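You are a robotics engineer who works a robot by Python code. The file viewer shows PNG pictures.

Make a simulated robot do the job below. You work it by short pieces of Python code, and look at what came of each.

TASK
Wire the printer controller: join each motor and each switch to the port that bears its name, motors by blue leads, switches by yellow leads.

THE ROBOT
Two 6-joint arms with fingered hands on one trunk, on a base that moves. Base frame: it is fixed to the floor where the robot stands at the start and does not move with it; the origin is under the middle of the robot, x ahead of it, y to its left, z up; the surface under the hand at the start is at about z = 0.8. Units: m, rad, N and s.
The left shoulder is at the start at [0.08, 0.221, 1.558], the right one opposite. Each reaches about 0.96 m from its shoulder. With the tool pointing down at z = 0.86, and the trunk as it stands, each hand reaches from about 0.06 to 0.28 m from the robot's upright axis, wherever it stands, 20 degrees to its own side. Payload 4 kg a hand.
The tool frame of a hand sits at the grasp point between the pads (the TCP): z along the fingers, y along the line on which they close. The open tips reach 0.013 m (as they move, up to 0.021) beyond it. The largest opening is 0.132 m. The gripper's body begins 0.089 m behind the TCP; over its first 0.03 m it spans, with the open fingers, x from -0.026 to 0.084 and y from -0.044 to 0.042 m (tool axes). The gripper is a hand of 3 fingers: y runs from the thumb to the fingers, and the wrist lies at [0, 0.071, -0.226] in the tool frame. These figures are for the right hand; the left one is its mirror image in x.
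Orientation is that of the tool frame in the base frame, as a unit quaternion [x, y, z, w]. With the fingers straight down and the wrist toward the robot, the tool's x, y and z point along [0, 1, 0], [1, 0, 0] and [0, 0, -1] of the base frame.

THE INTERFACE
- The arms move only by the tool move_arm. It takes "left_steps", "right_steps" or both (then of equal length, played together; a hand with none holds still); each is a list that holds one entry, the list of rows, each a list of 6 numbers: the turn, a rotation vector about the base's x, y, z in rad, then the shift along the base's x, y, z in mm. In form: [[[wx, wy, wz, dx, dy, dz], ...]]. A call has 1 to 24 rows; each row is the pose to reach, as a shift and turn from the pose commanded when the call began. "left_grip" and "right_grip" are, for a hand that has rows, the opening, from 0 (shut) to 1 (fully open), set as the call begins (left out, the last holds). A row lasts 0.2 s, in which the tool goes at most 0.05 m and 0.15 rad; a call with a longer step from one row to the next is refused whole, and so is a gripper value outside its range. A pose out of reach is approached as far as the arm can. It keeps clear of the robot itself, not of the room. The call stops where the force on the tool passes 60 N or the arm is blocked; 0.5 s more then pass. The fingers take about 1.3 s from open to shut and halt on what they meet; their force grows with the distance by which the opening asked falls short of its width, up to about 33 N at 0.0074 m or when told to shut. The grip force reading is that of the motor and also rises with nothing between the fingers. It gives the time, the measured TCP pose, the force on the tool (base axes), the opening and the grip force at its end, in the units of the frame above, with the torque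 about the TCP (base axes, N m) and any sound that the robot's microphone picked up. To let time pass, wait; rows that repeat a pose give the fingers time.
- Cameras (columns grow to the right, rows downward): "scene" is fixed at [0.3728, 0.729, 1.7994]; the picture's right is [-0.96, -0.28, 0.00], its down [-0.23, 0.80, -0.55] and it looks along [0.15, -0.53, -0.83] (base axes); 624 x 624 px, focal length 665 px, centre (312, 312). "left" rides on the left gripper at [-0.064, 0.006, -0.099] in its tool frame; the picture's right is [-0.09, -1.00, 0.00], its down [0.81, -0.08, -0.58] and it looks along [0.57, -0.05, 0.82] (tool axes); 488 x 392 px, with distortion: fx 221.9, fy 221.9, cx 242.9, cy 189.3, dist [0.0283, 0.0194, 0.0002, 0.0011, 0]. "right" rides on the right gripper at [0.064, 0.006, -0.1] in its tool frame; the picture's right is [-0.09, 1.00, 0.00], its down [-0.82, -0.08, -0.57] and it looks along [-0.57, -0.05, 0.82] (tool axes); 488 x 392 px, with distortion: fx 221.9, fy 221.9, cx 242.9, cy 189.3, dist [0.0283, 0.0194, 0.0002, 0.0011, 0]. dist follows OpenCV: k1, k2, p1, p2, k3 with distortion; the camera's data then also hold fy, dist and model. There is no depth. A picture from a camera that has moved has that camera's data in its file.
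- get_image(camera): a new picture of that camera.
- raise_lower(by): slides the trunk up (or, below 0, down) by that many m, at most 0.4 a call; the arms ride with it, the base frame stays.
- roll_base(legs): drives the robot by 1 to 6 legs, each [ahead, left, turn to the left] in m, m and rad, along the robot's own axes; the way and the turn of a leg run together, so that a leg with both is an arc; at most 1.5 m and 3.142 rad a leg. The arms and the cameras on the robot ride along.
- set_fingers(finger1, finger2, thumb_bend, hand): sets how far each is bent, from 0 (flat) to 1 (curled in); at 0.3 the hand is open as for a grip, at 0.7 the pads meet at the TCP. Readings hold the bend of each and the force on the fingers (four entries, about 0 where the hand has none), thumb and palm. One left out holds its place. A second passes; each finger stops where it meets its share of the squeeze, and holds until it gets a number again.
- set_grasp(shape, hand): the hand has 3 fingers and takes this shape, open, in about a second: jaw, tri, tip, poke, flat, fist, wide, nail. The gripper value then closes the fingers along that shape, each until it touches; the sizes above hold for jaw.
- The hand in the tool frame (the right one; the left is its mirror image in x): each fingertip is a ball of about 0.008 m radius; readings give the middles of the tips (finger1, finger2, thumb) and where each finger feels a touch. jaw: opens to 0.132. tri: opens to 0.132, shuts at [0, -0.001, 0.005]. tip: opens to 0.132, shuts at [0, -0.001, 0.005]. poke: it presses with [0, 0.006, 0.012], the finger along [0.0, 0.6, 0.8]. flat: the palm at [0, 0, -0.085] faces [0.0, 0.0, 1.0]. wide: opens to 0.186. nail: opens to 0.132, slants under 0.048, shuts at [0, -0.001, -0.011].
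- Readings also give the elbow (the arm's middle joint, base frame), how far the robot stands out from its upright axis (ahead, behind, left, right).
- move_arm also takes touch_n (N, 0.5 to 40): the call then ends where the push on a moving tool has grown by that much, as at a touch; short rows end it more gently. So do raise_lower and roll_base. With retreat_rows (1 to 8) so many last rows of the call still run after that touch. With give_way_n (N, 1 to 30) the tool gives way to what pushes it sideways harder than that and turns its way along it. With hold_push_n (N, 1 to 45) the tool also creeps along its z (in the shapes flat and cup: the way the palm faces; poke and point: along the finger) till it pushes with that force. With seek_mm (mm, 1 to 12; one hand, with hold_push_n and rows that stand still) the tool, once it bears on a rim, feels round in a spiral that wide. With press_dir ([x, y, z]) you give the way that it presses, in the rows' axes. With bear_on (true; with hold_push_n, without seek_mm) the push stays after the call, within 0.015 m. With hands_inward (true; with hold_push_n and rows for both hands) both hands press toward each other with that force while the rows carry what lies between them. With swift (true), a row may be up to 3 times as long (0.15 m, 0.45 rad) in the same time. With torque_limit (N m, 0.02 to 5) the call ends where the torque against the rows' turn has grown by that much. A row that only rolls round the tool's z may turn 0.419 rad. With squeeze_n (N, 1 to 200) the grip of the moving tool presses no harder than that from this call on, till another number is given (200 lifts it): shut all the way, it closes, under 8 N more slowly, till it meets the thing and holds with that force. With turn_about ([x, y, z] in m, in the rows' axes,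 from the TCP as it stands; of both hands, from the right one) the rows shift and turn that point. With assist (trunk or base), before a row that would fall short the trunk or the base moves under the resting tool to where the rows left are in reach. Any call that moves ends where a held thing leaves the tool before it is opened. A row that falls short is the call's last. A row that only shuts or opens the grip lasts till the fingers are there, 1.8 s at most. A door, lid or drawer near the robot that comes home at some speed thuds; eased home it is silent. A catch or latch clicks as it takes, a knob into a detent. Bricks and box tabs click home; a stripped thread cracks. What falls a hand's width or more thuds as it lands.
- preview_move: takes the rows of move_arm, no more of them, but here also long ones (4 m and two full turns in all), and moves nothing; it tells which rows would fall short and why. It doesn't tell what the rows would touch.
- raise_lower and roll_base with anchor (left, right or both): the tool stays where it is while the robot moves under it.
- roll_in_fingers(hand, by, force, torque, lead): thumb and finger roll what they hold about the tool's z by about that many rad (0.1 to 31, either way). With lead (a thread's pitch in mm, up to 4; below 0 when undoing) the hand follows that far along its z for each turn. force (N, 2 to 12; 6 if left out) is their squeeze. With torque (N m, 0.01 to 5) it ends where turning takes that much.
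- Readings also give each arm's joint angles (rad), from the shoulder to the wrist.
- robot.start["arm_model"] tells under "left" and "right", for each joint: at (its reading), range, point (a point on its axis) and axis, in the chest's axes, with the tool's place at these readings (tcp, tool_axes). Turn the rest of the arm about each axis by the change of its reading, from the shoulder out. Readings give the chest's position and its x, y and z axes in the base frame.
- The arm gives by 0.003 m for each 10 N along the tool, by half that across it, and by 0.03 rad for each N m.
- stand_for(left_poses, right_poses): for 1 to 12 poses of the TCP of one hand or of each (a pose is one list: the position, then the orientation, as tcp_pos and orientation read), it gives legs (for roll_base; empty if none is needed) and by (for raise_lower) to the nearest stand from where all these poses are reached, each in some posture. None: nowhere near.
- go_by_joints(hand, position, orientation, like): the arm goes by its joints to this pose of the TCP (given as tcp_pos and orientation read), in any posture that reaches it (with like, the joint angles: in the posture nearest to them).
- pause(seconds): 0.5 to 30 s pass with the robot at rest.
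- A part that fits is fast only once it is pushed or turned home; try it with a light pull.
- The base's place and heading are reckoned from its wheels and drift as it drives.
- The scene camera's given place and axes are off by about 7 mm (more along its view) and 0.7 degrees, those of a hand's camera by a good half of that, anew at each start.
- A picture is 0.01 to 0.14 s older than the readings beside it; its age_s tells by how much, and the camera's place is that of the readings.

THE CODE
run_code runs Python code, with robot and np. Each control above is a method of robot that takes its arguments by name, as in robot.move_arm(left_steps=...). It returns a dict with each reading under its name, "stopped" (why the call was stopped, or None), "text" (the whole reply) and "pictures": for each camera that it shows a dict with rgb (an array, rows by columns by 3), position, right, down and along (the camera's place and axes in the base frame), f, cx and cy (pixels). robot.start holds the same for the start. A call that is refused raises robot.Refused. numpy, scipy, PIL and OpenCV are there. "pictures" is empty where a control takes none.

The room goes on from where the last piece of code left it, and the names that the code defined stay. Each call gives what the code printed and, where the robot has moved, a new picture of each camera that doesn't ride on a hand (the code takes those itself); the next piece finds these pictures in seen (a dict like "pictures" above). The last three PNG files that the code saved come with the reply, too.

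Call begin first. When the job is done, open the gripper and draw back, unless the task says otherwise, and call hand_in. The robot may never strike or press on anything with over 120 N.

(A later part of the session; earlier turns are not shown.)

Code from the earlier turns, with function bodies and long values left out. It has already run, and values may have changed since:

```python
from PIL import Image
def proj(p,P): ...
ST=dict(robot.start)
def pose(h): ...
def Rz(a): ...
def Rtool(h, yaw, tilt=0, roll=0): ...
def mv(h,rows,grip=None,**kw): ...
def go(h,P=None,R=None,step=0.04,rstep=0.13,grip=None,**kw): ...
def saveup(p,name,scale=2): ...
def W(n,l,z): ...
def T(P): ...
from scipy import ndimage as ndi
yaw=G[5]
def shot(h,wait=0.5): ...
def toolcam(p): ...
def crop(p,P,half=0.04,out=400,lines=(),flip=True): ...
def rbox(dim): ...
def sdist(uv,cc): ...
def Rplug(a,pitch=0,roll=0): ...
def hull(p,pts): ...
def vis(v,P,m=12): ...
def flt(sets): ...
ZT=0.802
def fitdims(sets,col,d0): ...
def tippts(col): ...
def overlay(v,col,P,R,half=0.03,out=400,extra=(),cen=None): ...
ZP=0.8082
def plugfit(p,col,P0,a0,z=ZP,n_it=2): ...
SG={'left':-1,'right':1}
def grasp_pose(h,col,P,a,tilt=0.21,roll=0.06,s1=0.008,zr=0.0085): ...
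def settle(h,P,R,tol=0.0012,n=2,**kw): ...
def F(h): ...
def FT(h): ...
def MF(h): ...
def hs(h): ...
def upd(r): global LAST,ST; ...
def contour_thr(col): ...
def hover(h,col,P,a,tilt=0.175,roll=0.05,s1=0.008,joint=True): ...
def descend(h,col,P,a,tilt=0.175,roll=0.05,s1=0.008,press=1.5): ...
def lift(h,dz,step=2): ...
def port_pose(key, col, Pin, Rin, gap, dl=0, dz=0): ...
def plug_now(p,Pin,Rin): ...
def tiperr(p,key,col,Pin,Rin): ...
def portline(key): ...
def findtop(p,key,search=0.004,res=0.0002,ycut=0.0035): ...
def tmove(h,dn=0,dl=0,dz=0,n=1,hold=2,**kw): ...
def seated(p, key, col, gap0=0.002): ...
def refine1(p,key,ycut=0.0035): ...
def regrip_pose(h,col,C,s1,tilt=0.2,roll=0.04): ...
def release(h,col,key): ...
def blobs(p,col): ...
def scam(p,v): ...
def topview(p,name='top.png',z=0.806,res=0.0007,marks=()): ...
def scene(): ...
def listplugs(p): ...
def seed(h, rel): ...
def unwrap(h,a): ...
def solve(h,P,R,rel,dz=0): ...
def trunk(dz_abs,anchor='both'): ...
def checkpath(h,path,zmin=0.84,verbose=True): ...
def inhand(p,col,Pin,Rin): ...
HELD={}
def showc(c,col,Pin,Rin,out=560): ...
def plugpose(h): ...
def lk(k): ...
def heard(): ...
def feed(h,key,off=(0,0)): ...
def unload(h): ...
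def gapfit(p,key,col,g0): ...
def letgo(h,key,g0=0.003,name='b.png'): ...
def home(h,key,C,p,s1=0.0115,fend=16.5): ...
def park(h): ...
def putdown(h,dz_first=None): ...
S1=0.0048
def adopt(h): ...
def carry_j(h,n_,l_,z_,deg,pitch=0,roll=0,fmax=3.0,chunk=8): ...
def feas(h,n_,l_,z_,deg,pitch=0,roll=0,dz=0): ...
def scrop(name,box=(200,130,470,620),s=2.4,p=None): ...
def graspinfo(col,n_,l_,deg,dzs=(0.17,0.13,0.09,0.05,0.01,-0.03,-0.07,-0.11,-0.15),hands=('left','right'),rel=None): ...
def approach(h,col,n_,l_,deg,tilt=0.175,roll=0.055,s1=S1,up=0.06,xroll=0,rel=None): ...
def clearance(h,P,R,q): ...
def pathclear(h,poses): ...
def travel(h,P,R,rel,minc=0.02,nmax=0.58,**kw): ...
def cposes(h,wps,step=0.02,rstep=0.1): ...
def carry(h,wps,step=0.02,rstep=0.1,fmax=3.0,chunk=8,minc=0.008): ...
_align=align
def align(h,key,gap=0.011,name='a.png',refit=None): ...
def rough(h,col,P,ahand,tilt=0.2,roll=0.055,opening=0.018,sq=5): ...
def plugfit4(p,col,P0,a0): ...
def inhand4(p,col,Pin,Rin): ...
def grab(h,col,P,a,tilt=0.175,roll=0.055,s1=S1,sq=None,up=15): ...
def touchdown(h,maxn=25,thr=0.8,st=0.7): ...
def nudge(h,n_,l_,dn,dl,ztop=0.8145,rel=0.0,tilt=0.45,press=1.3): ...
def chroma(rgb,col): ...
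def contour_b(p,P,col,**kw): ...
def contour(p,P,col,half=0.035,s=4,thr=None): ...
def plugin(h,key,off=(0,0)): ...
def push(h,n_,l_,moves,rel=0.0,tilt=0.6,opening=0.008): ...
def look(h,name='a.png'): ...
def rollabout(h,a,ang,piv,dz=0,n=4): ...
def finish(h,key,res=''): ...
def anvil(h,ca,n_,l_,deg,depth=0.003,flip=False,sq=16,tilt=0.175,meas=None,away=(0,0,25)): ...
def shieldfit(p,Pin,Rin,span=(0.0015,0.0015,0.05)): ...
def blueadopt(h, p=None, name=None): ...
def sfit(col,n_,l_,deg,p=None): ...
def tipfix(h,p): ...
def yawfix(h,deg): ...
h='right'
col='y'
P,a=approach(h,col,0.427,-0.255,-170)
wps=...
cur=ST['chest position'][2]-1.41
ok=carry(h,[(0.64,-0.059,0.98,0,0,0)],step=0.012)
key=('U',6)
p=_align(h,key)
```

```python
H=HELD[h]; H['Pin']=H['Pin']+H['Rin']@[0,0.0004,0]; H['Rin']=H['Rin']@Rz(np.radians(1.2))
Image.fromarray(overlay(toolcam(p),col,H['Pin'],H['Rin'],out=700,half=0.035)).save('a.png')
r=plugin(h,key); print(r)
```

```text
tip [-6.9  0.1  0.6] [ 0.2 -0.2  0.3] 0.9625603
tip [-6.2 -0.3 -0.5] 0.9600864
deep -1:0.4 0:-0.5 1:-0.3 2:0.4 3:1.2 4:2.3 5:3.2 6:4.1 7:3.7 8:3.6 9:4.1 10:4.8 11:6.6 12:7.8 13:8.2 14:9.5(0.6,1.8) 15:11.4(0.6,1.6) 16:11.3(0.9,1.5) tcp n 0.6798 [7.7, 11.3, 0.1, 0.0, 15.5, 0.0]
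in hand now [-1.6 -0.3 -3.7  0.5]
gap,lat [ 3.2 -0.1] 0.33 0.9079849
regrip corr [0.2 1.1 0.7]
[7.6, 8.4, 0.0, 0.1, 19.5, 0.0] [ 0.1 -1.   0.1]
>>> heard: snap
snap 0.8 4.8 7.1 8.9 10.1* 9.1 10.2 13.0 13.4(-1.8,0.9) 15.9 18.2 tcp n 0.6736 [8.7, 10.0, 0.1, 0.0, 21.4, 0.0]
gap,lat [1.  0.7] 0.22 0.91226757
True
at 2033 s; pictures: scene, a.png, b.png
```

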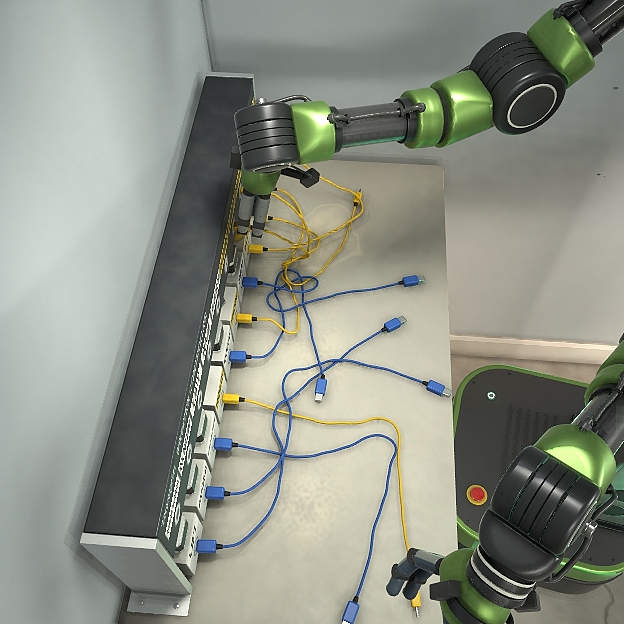

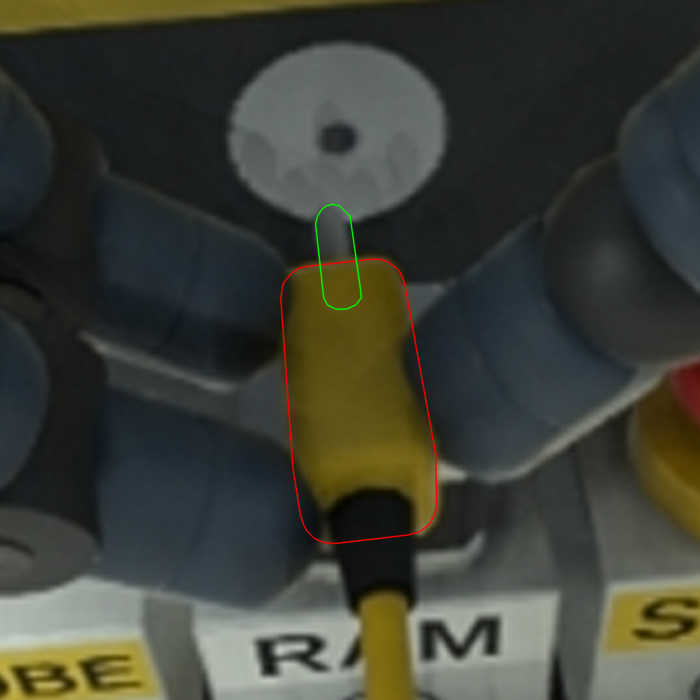

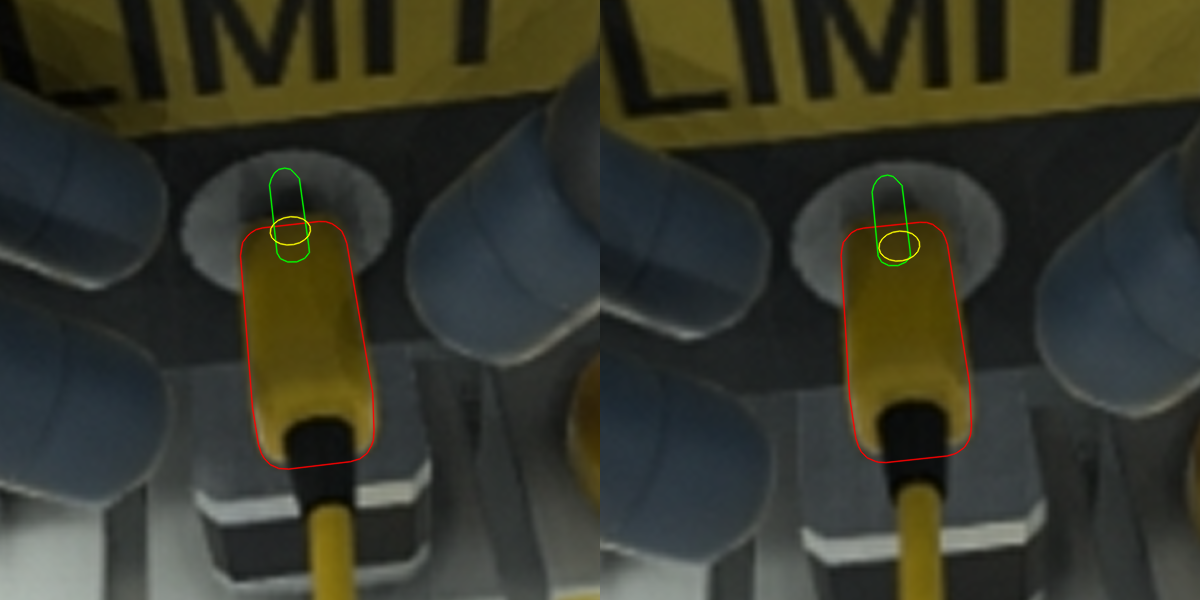

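```python
tmove(h,-25,0,25,n=3,hold=0); tmove(h,-70,-10,20,n=4,hold=0)
trunk(0.13,anchor=None)
travel(h,W(0.42,-0.29,0.95),Rtool('right',yaw+0.0,0.45),0.0,grip=0.6)
go(h,W(0.42,-0.29,0.87),step=0.02)
p=shot(h); saveup(p,'a.png')
P,a,e=plugfit(p,'y',W(0.499,-0.297,ZP),yaw+np.radians(-105)); print(T(P),np.degrees(a-yaw),e)
sc=scene(); topview(sc)
```

```text
[ 0.4968 -0.2971  0.8082] -99.72569458054957 0.09598392003010758
at 2041 s; pictures: scene, a.png, top.png
```

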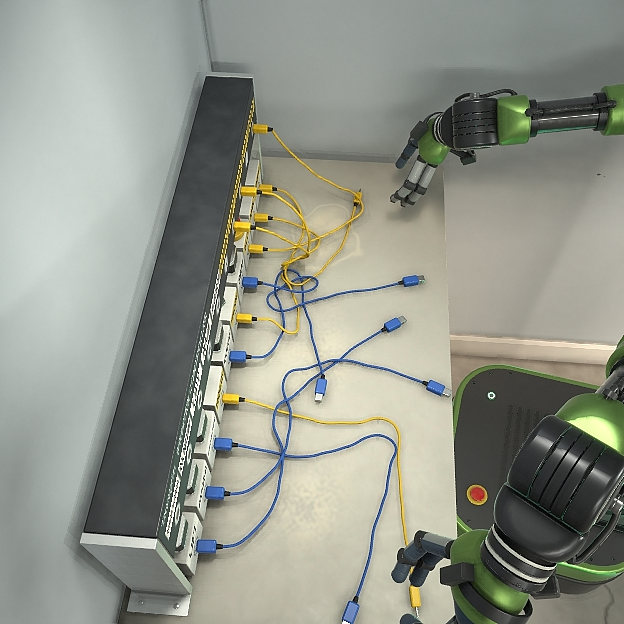

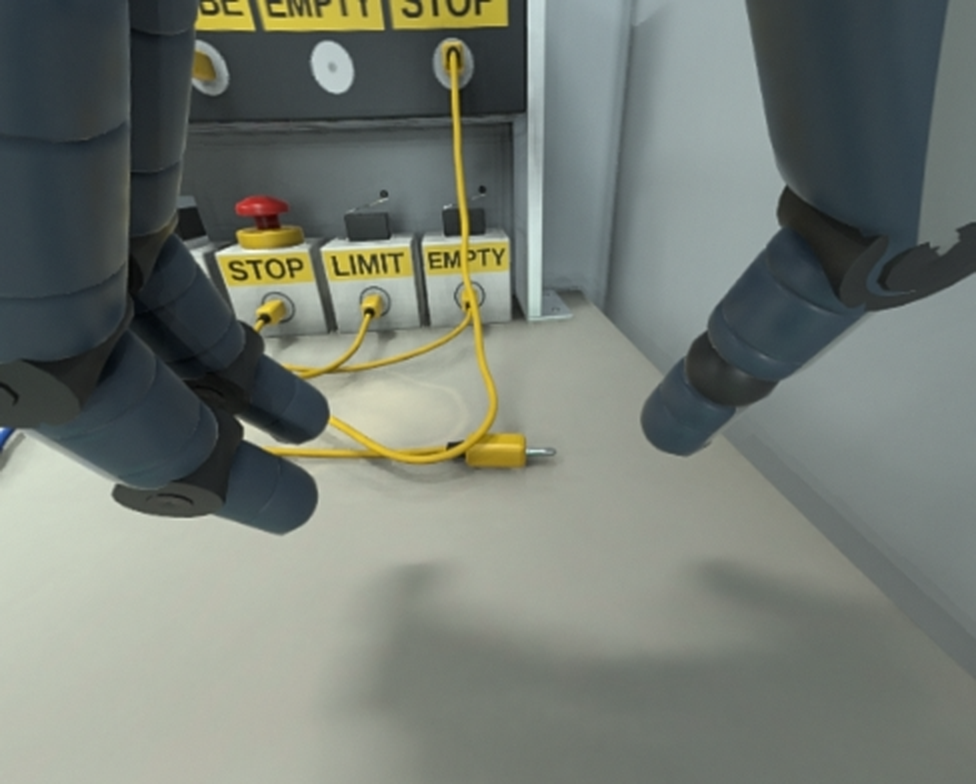

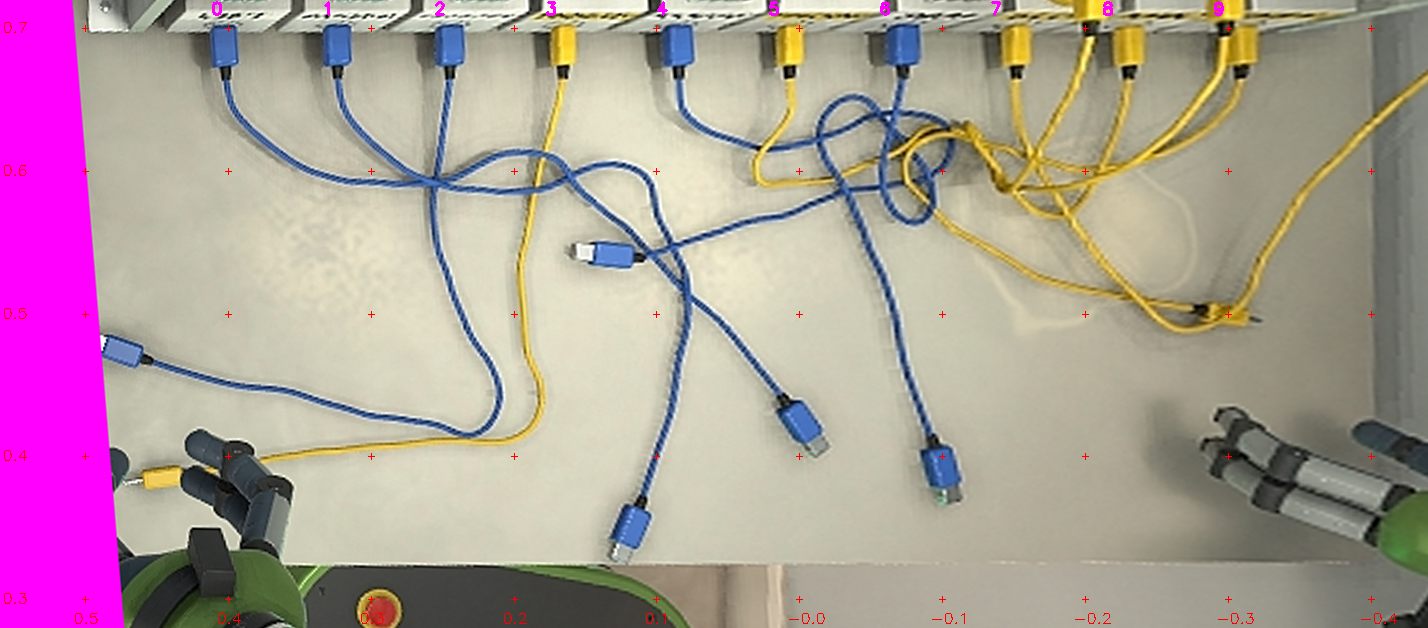

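```python
mv(h,[[0,0,0,0,0,20],[0,0,0,0,0,40]],grip=0.008/0.132)
R=Rtool(h,yaw,0.6,-SG[h]*0.05); tip=np.array([0.012*SG[h],0.011,0.005])
cur=ST['chest position'][2]-1.41
for dz in (0.13,0.09,0.05):
    for n_ in (0.548,0.45):
        Pp=W(n_,-0.163,ZT+0.0095)-R@tip
        q,ok,m=solve(h,Pp,R,0,dz-cur); print(dz,n_,ok,round(m,2),clearance(h,Pp,R,q) if ok else '')
```

```text
0.13 0.548 True 0.6 (np.float64(0.035117412093048986), 'table')
0.13 0.45 True 0.75 (np.float64(0.035117412093048986), 'table')
0.09 0.548 True 0.79 (np.float64(0.035117412093048986), 'table')
0.09 0.45 True 0.68 (np.float64(0.035117412093048986), 'table')
0.05 0.548 True 0.71 (np.float64(0.035117412093048986), 'table')
0.05 0.45 True 0.61 (np.float64(0.035117412093048986), 'table')
at 2043 s; pictures: scene
```

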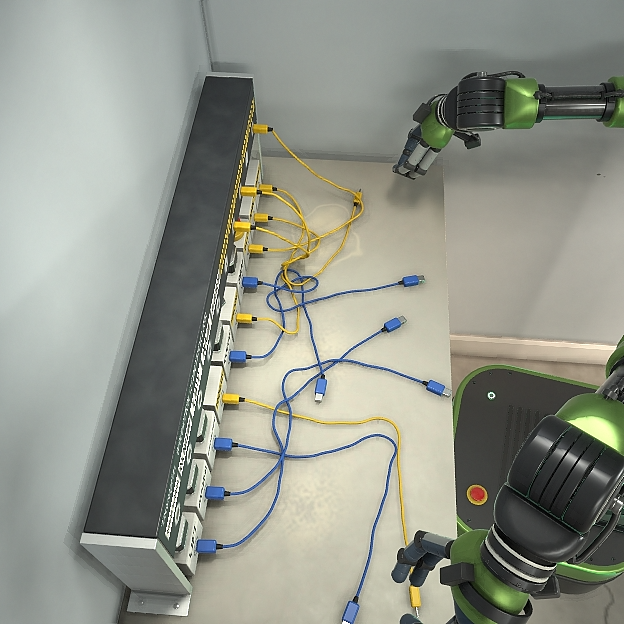

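```python
go(h,W(0.42,-0.15,0.91),Rtool(h,yaw,0.6,-SG[h]*0.05),step=0.03)
push('right',0.552,-0.152,[(-30,0),(-30,-5),(-30,-8)],opening=0.004)
p=shot(h); saveup(p,'a.png')
go(h,W(0.38,-0.17,0.95),step=0.03)
travel(h,W(0.40,-0.30,1.12),Rtool('right',yaw+0.0,0.7),0.0)
sc=scene(); topview(sc); listplugs(sc)
```

```text
touch z 0.8213 [0.1, 0.0, 0.0, 0.0, 0.0, 0.0] None
z err -0.0017385751329576093
[0.0, 0.0, 0.0, 0.0, 0.0, 0.0]
[0.0, 0.0, 0.0, 0.0, 0.0, 0.0]
[0.0, 0.0, 0.0, 0.1, 0.0, 0.0]
b [[0.393, -0.098], [0.688, -0.071], [0.424, 0.0], [0.687, 0.086], [0.541, 0.131], [0.351, 0.119], [0.688, 0.245], [0.687, 0.324], [0.687, 0.403], [0.474, 0.474]]
y [[0.686, -0.305], [0.496, -0.301], [0.688, -0.229], [0.595, -0.211], [0.604, -0.165], [0.688, -0.15], [0.581, -0.147], [0.688, 0.008], [0.688, 0.166], [0.386, 0.447]]
at 2065 s; pictures: scene, a.png, top.png
```

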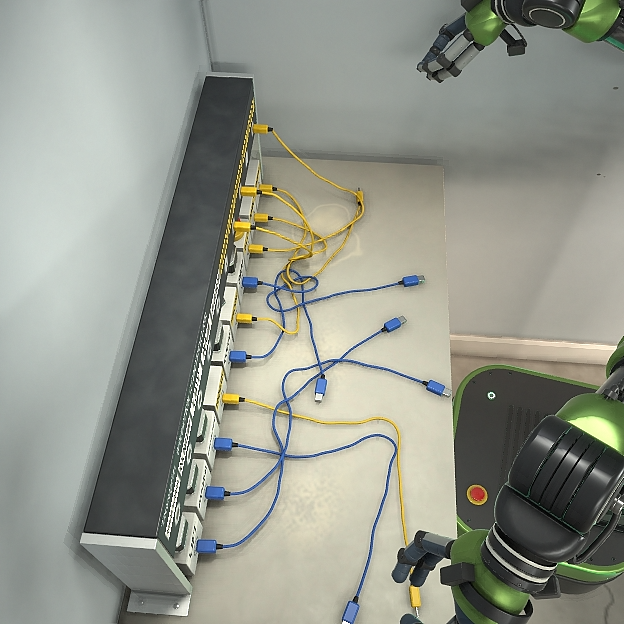

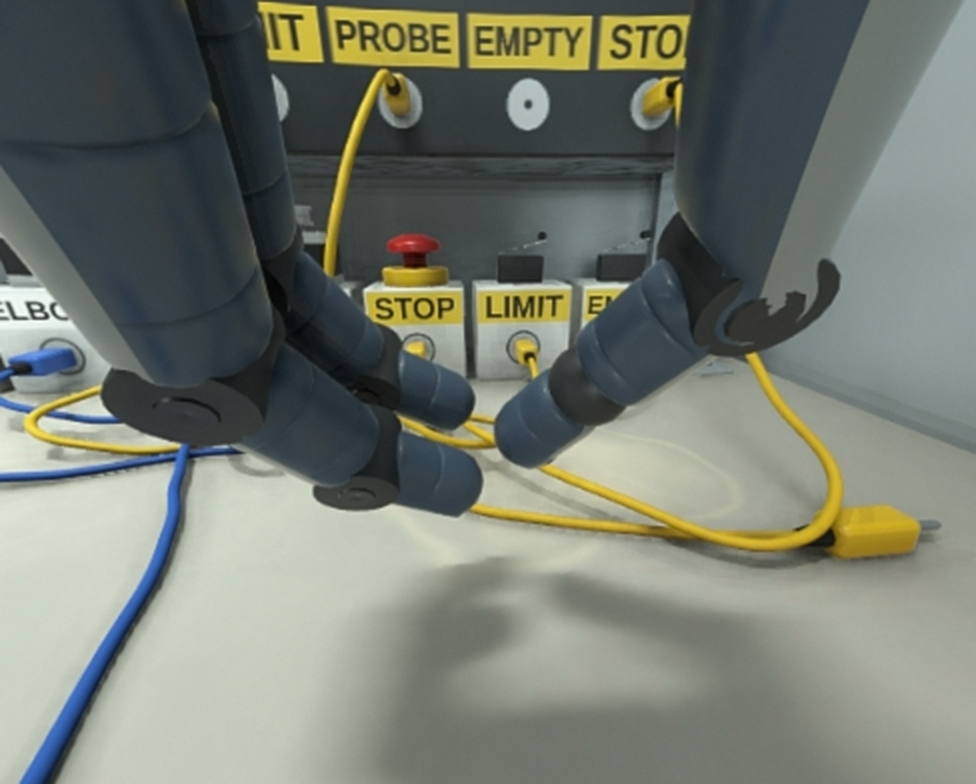

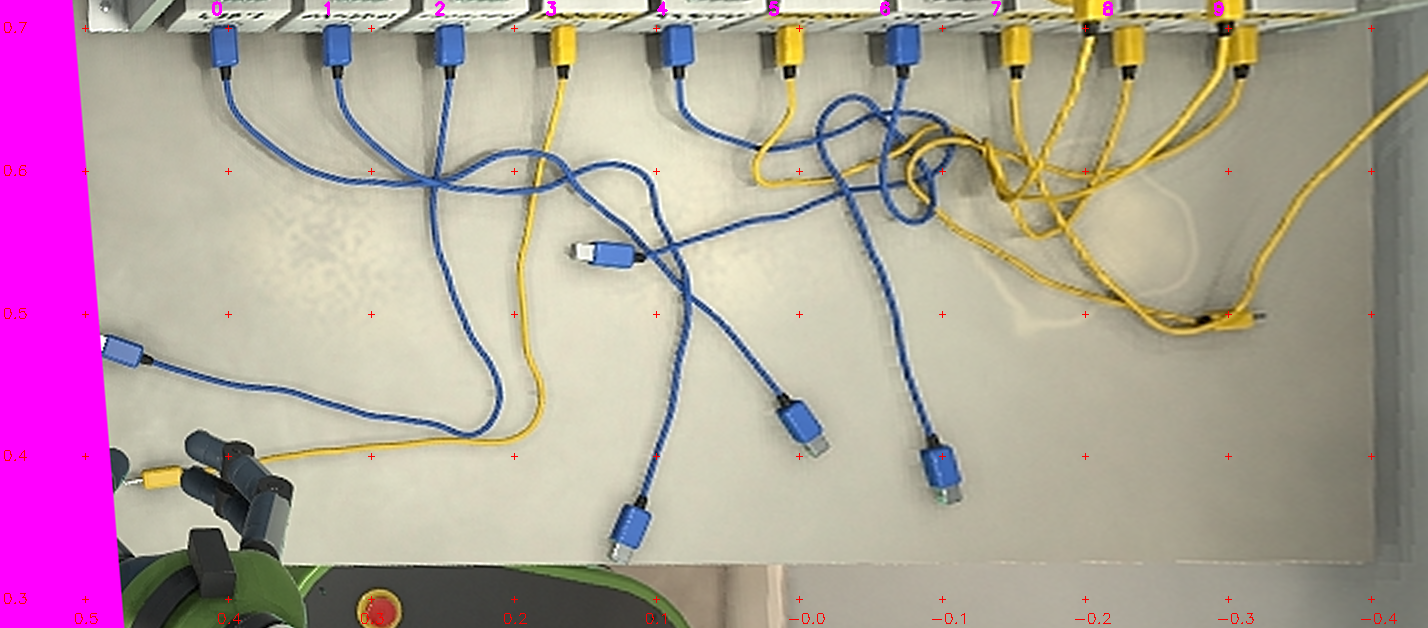

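```python
def tri_curve(p,apps,zs=np.arange(0.806,0.99,0.002)):
    rgb=p['rgb'].astype(float); yel=ndi.gaussian_filter((rgb[...,0]+rgb[...,1])/2-rgb[...,2],0.7)
    cam=np.array(sc['position'])
    for n_,l_ in apps:
        A=W(n_,l_,0.806); pts=np.array([cam+(A-cam)*(cam[2]-z)/(cam[2]-0.806) for z in zs]); uv=proj(p,pts)
        v=ndi.map_coordinates(yel,[uv[:,1],uv[:,0]],order=1,cval=0)
        pk=[i for i in range(1,len(zs)-1) if v[i]>60 and v[i]>=v[i-1] and v[i]>=v[i+1]]
        print((n_,l_),[T(pts[i]).round(3).tolist() for i in pk])
tri_curve(p,[(0.54,-0.2),(0.505,-0.235),(0.487,-0.27),(0.495,-0.297),(0.507,-0.313),(0.53,-0.322),(0.56,-0.337),(0.59,-0.357)])
graspinfo('y',0.496,-0.301,-87,dzs=(0.17,0.15,0.13,0.11,0.09,0.07))
```

```text
(0.54, -0.2) [[0.539, -0.176, 0.834], [0.538, -0.151, 0.864], [0.538, -0.143, 0.874], [0.538, -0.136, 0.882], [0.537, -0.124, 0.896]]
(0.505, -0.235) [[0.505, -0.23, 0.812], [0.505, -0.167, 0.884], [0.505, -0.158, 0.894], [0.505, -0.153, 0.9], [0.505, -0.139, 0.916]]
(0.487, -0.27) [[0.487, -0.266, 0.81], [0.49, -0.157, 0.93], [0.49, -0.151, 0.936], [0.49, -0.144, 0.944]]
(0.495, -0.297) [[0.495, -0.288, 0.816], [0.497, -0.173, 0.938], [0.497, -0.165, 0.946]]
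(0.507, -0.313) [[0.507, -0.298, 0.822], [0.507, -0.271, 0.85], [0.507, -0.183, 0.942], [0.507, -0.175, 0.95]]
(0.53, -0.322) [[0.53, -0.32, 0.808], [0.529, -0.291, 0.838], [0.527, -0.185, 0.948], [0.527, -0.177, 0.956]]
(0.56, -0.337) [[0.559, -0.327, 0.816], [0.559, -0.319, 0.824], [0.558, -0.308, 0.836], [0.552, -0.19, 0.956], [0.552, -0.18, 0.966]]
(0.59, -0.357) [[0.587, -0.319, 0.844], [0.577, -0.199, 0.964], [0.576, -0.189, 0.974]]
y 0.496 -0.301 -87 l: [0.07] 0.24/0.53 q7 -1.7;
y 0.496 -0.301 -87 r: [0.13] -0.09/0.12 q7 0.0; [0.11] 0.22/0.04 q7 -0.0; [0.09] 0.12/-- q7 -0.0; [0.07] 0.04/-- q7 -0.0;
at 2065 s; pictures: none, as the robot has not moved
```

```python
def sweep(h,n_,l_,moves,rel=0.0,tilt=0.6,opening=0.004):
    R=Rtool(h,yaw+rel,tilt,-SG[h]*0.05); tip=np.array([0.012*SG[h],0.008+opening/2-0.001,0.005])
    P=W(n_,l_,ZT+0.0095)-R@tip
    back=-Rz(yaw+rel)@np.array([0.05,0,0])
    travel(h,P+back+[0,0,0.07],R,rel,grip=opening/0.132,minc=0.005); go(h,P+[0,0,0.025],R,step=0.012); go(h,P+[0,0,0.002],R,step=0.004)
    touchdown(h,16,0.6)
    print('z err',pose(h)[0][2]-P[2]); pics=[shot(h,0)]
    for dn,dl in moves:
        tmove(h,dn,dl,0,n=int(max(2,np.hypot(dn,dl)/4)),hold=1); ff=ST[h+'_finger forces']; print(ff)
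        if sum(ff)>3: tmove(h,0,0,0.5,hold=0)
        elif sum(ff)<0.3: tmove(h,0,0,-0.5,hold=0)
        pics.append(shot(h,0))
    dn,dl=moves[-1]; s=3/np.hypot(dn,dl); tmove(h,-dn*s,-dl*s,2,hold=0); lift(h,30,7)
    return pics
pics=sweep('right',0.548,-0.155,[(-20,0),(-20,-3),(-20,-5),(-20,-5),(-20,-5)])
Image.fromarray(np.hstack([q_['rgb'][::-1,::-1] for q_ in (pics[0],pics[2],pics[-1])])).save('a.png')
go(h,W(0.38,-0.17,0.95),step=0.03)
travel(h,W(0.40,-0.30,1.12),Rtool('right',yaw+0.0,0.7),0.0)
sc=scene(); topview(sc); listplugs(sc)
```

```text
touch z 0.8209 [1.6, 0.0, 0.0, 0.0, 0.0, 0.0] [[0.0159, 0.0078, 0.0137], None, None]
z err -0.0019385751329576983
[3.6, 0.1, 0.1, 0.1, 0.0, 0.0]
[3.5, 0.0, 0.1, 0.1, 0.1, 0.0]
[0.0, 0.0, 0.0, 0.1, 0.1, 0.0]
[0.1, 0.0, 0.0, 0.0, 0.0, 0.0]
[0.1, 0.0, 0.1, 0.0, 0.0, 0.0]
b [[0.389, -0.099], [0.688, -0.071], [0.424, 0.001], [0.687, 0.086], [0.543, 0.129], [0.351, 0.119], [0.688, 0.245], [0.687, 0.324], [0.687, 0.403], [0.474, 0.474]]
y [[0.686, -0.305], [0.458, -0.299], [0.688, -0.229], [0.596, -0.226], [0.594, -0.176], [0.688, -0.15], [0.586, -0.144], [0.688, 0.008], [0.688, 0.166], [0.386, 0.447]]
at 2090 s; pictures: scene, a.png, top.png
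```

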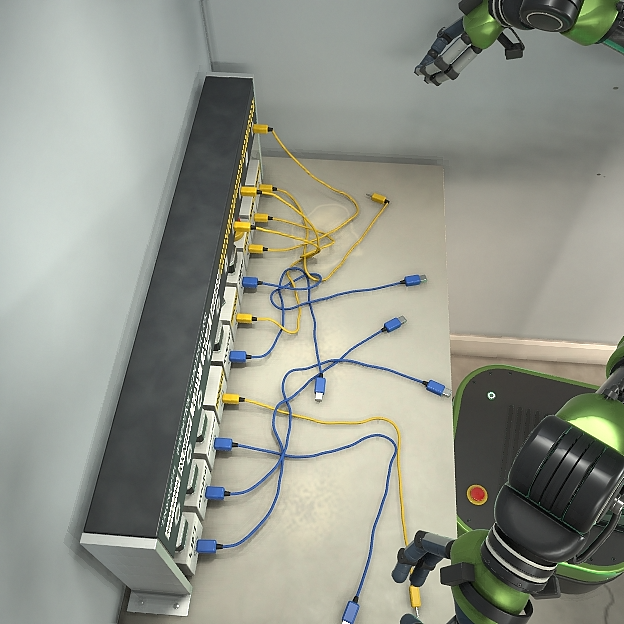

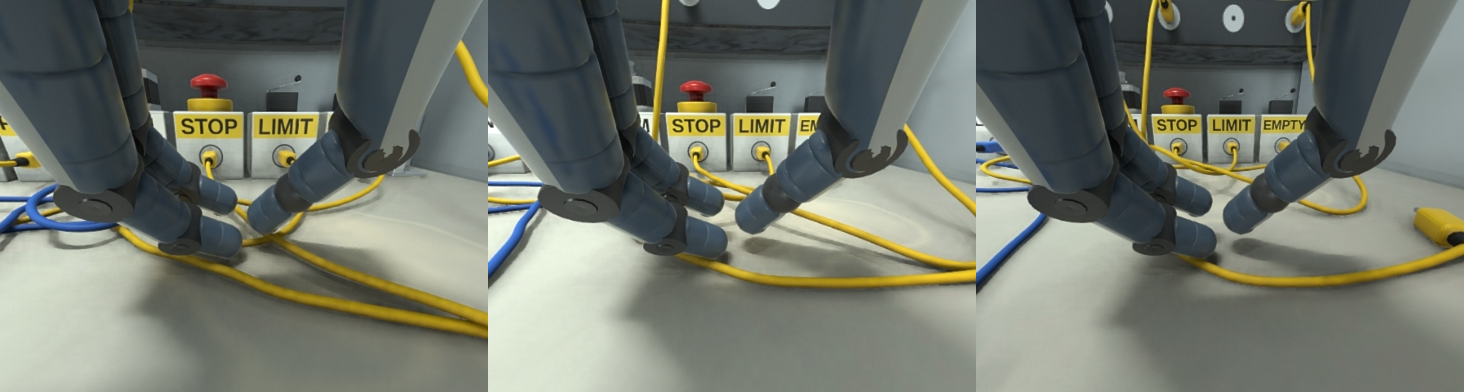

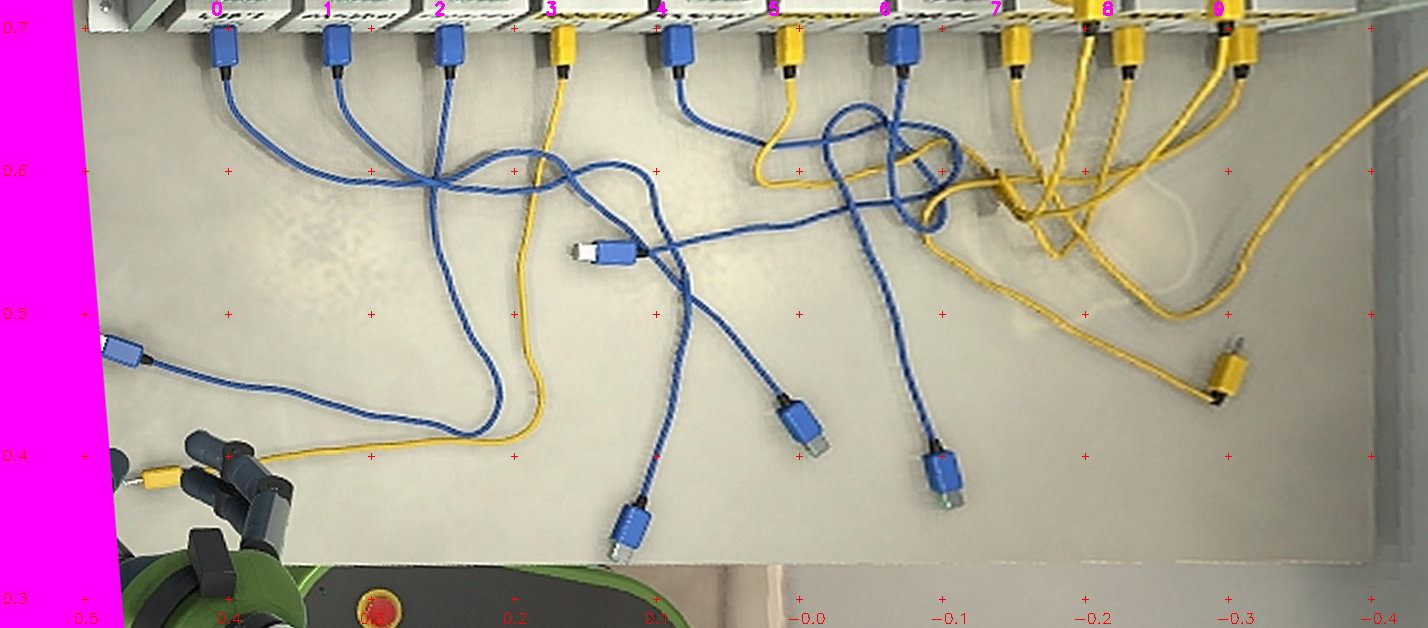

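```python
m=sfit('y',0.458,-0.299,-20)
graspinfo('y',0.458,-0.299,-20,dzs=(0.17,0.15,0.13,0.11,0.09,0.07),hands=('right',))
trunk(0.13,anchor=None)
P,a=approach(h,col,0.458,-0.299,-20,xroll=0.1)
```

```text
scene fit [ 0.4576 -0.2977] -23.3 0.09
y 0.458 -0.299 -20 r: [0.17] 0.64/0.57 q7 -0.9; [0.15] 0.63/0.52 q7 -1.0; [0.13] 0.57/0.47 q7 -1.0; [0.11] 0.52/0.42 q7 -1.0; [0.09] 0.47/0.37 q7 -1.1; [0.07] 0.42/0.32 q7 -1.1;
plug [ 0.4572 -0.2998  0.8082] -22.9 0.09
plug [ 0.4565 -0.3013  0.8082] -22.92601124956449 0.13906330514504361
at 2094 s; pictures: scene, a.png
```

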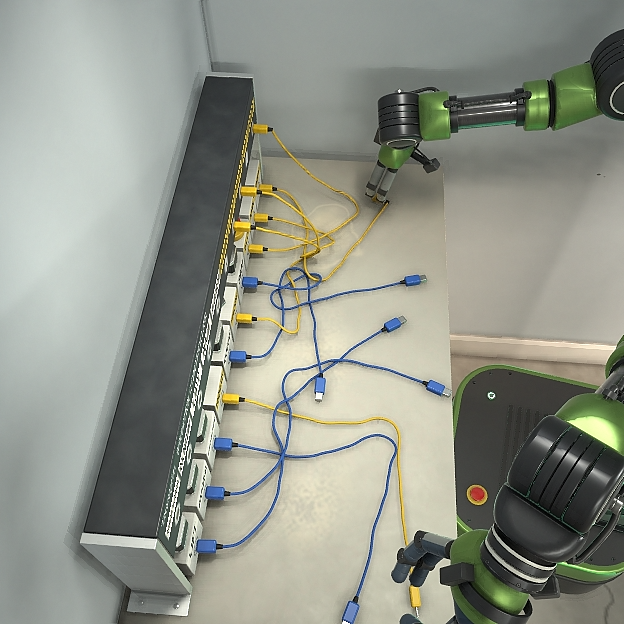

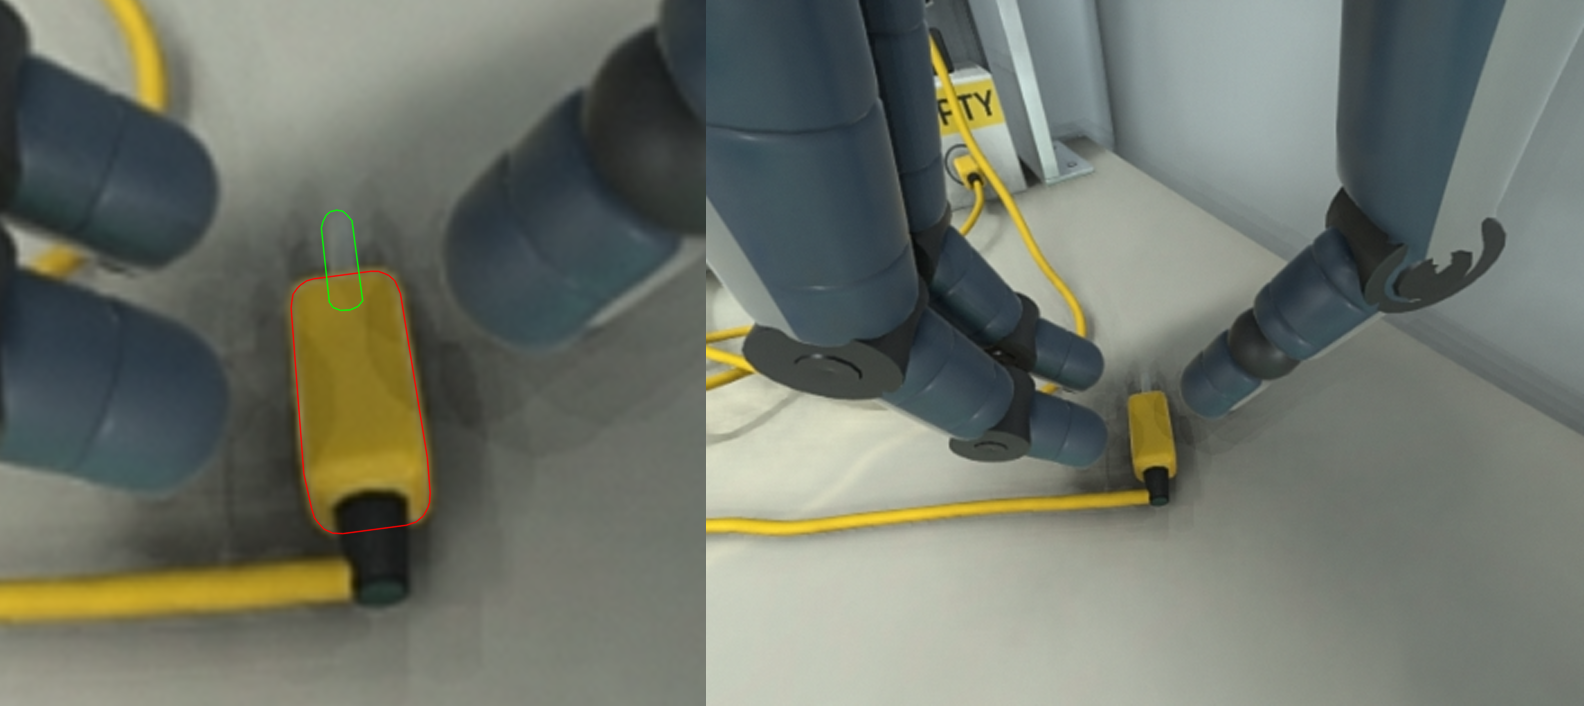

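```python
ok=grab(h,col,P,a,up=18,s1=S1-0.0012)
if ok:
    adopt(h); trunk(0.165,anchor='right')
    wps=[(0.43,-0.28,0.835,-55,0,14),(0.41,-0.25,0.84,-95,0,20),(0.39,-0.2,0.84,-135,0,10),(0.38,-0.14,0.845,-165,0,0)]
    print([feas(h,*w) for w in wps])
```

```text
down: z-err -0.5 [0.0, 0.0, 0.1, 0.0, 3.5, 0.1] [None, None, [0.0051, -0.0199, 0.0148]]
Pin [ 0.1529 -0.3893  8.0881] off [-0.9325  0.8365  0.1823] dyaw -0.2 pitch 0.0 0.13
Pin [-0.7752 -1.4703  9.0538] pitch -0.8 [0.2, 0.0, 0.0, 0.0, 2.7, 0.0]
0.0099 [3.5, 4.9, 0.0, 0.0, 8.4, 0.0] [[0.0117, 0.0066, 0.0038], [-0.011, 0.0058, 0.0063], [-0.0002, -0.0072, 0.0044]]
moved in hand [-0.2956 -0.1052  0.8221  1.3466  0.3559]
[np.float64(0.45), np.float64(0.35), np.float64(0.27), np.float64(0.41)]
at 2108 s; pictures: scene, b.png
```

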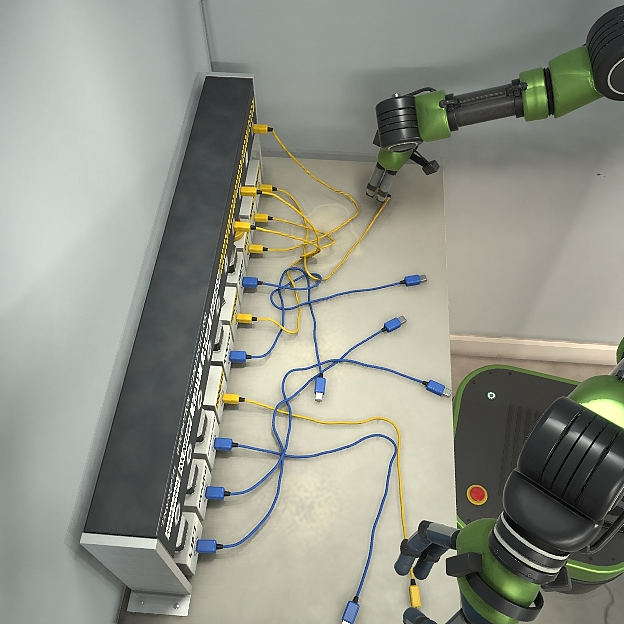

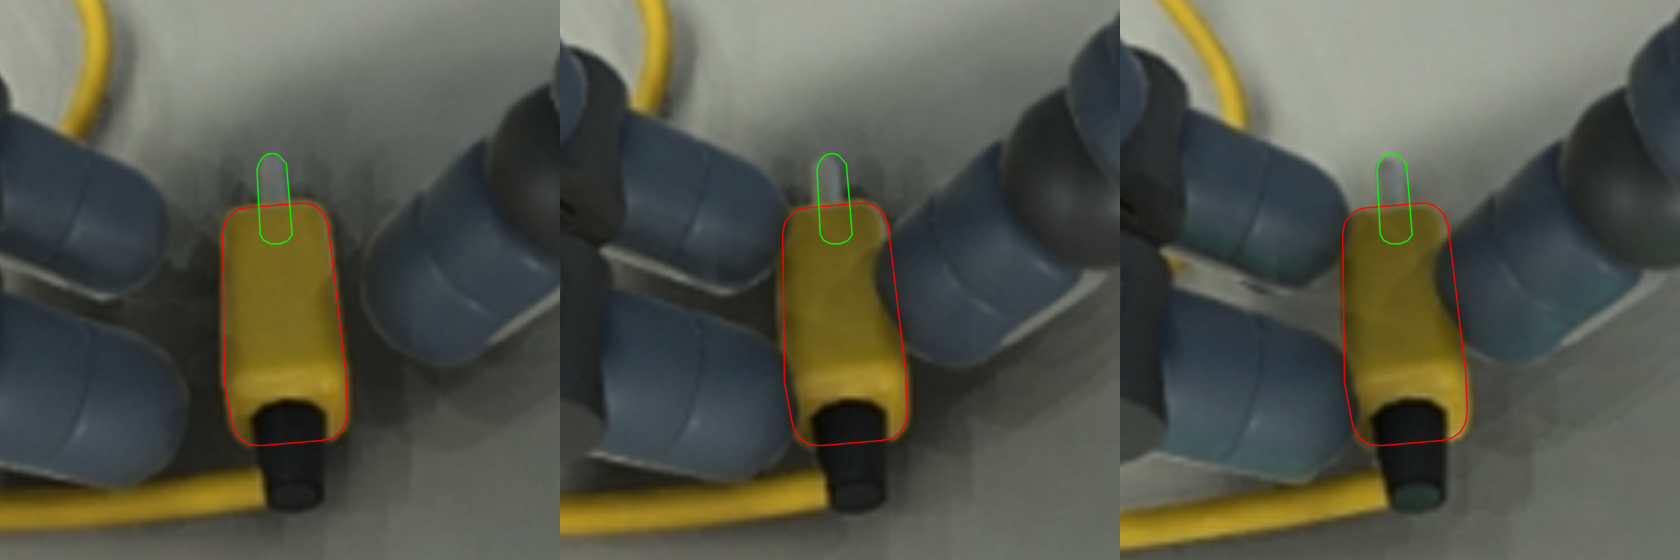

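```python
ok=carry(h,wps,step=0.015,chunk=6)
ok=anvil(h,'b',0.389,-0.099,-164,away=(10,-35,10),depth=0.0025)
sc=scene(); topview(sc)
```

```text
carried; joint margin 0.26, clearance 0.050 wall, max force 1.7
anvil [ 0.3886 -0.099   0.8082] -163.7 0.2
0.5:0.6 0.1:1.0 0.3:2.9 0.2:3.3 -0.1:4.9 -2.5:5.0 [2.8, 2.7, 0.0, 0.0, 5.5, 0.1] [[0.0118, 0.0061, 0.0051], [-0.0113, 0.0054, 0.0065], [-0.0004, -0.0078, 0.0051]]
Pin [-0.4762 -1.2056  6.4167] was [-0.3471 -1.5576  8.9714] fz 1.61
0.0094 [8.0, 8.1, 0.0, 0.0, 16.1, 0.0] [[0.0122, 0.0055, 0.0037], [-0.0105, 0.0064, 0.0045], [0.0003, -0.0074, 0.0043]]
fit4 [0.5178 0.1472 3.8899 2.9187 0.4135]
fit [0.0652 0.1834 1.8934 0.5438]
at 2132 s; pictures: scene, c.png, top.png
```

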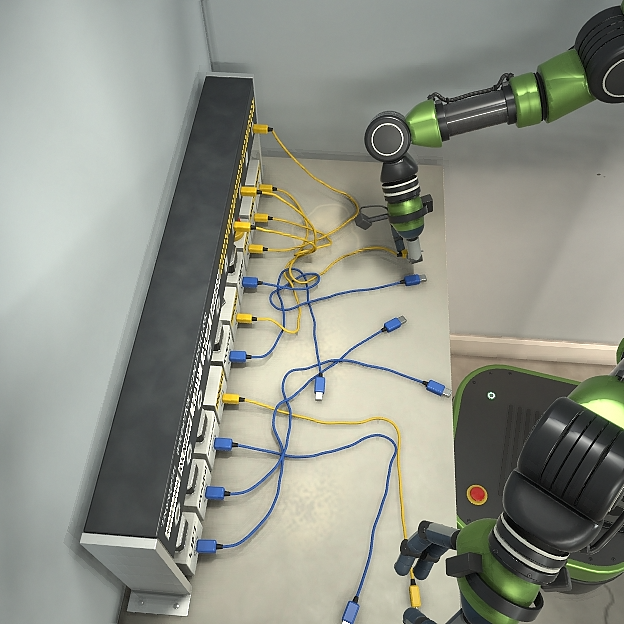

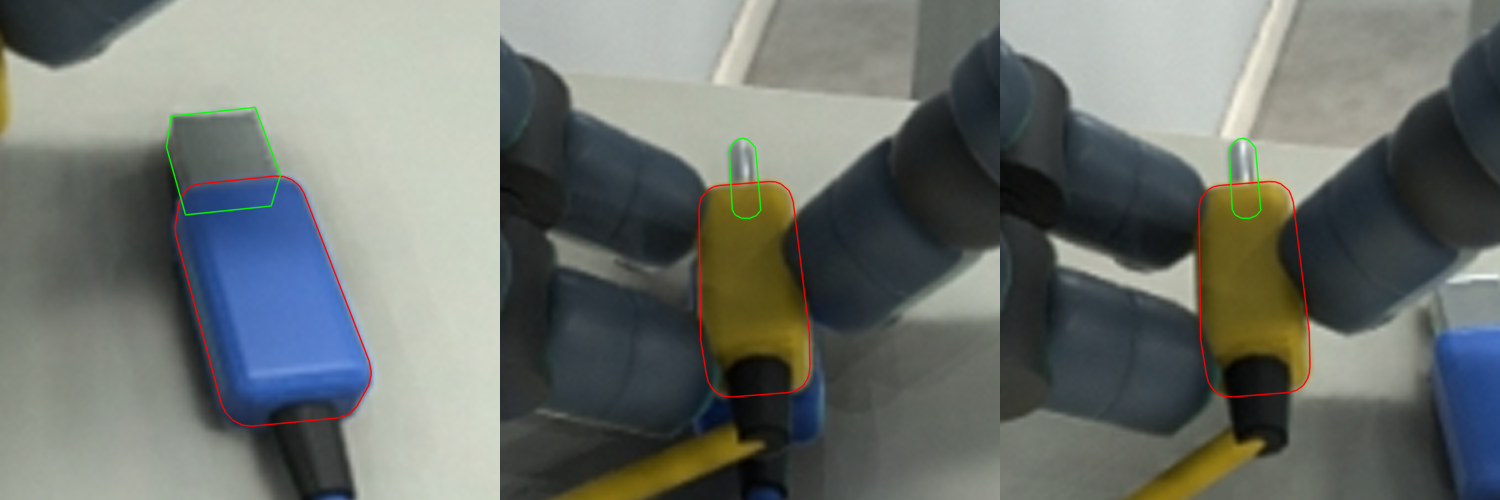

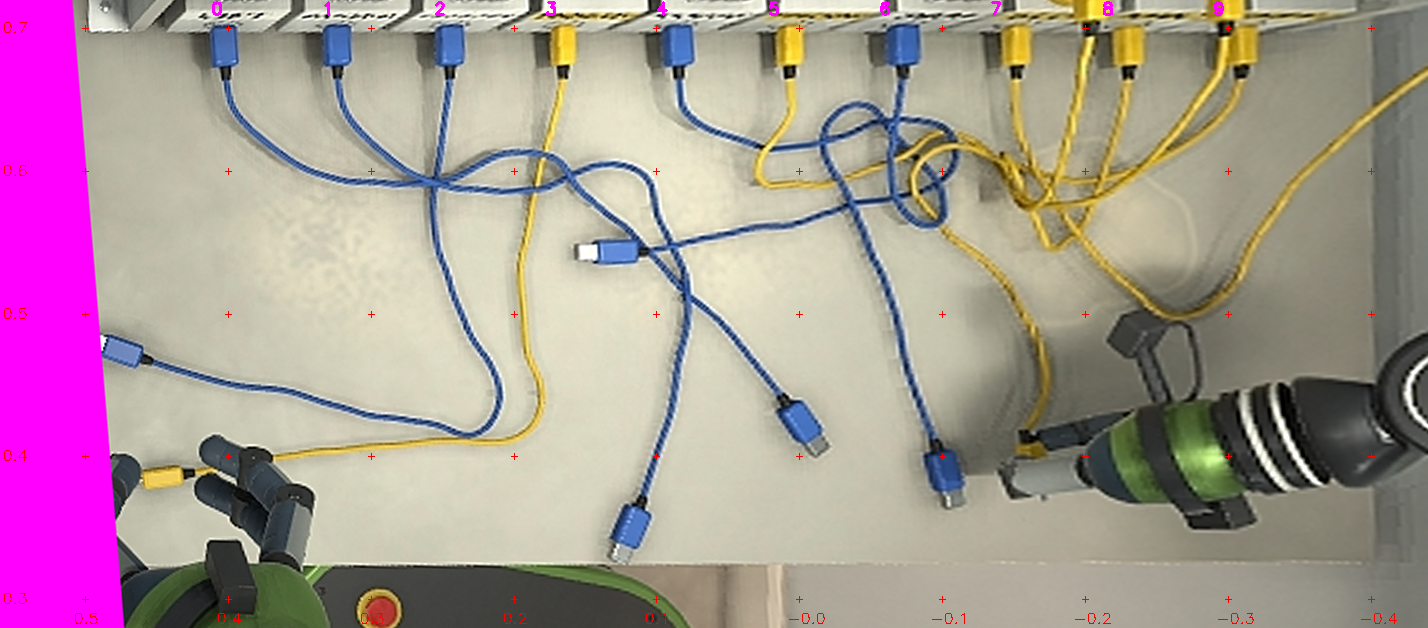

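```python
wps=[(0.41,-0.16,0.875,-145,0,15),(0.445,-0.19,0.91,-100,0,28),(0.49,-0.21,0.945,-50,0,24),(0.54,-0.215,0.968,-10,0,6),(0.58,-0.215,0.978,0,0,0)]
print([feas(h,*w) for w in wps])
ok=carry(h,wps,step=0.015,chunk=4)
p=look(h); print(T(MF(h))); scrop('b.png',box=(200,100,470,420),s=3.2)
```

```text
[np.float64(0.29), np.float64(0.26), np.float64(0.28), np.float64(0.37), np.float64(0.47)]
carried; joint margin 0.22, clearance 0.077 table, max force 1.3
in hand [-0.3884 -0.1201  1.6347  0.2498] [7.6, 8.1, 0.1, 0.0, 15.7, 0.1] 0.0084
[-0.2956  0.2098 -0.18  ]
at 2144 s; pictures: scene, a.png, b.png
```

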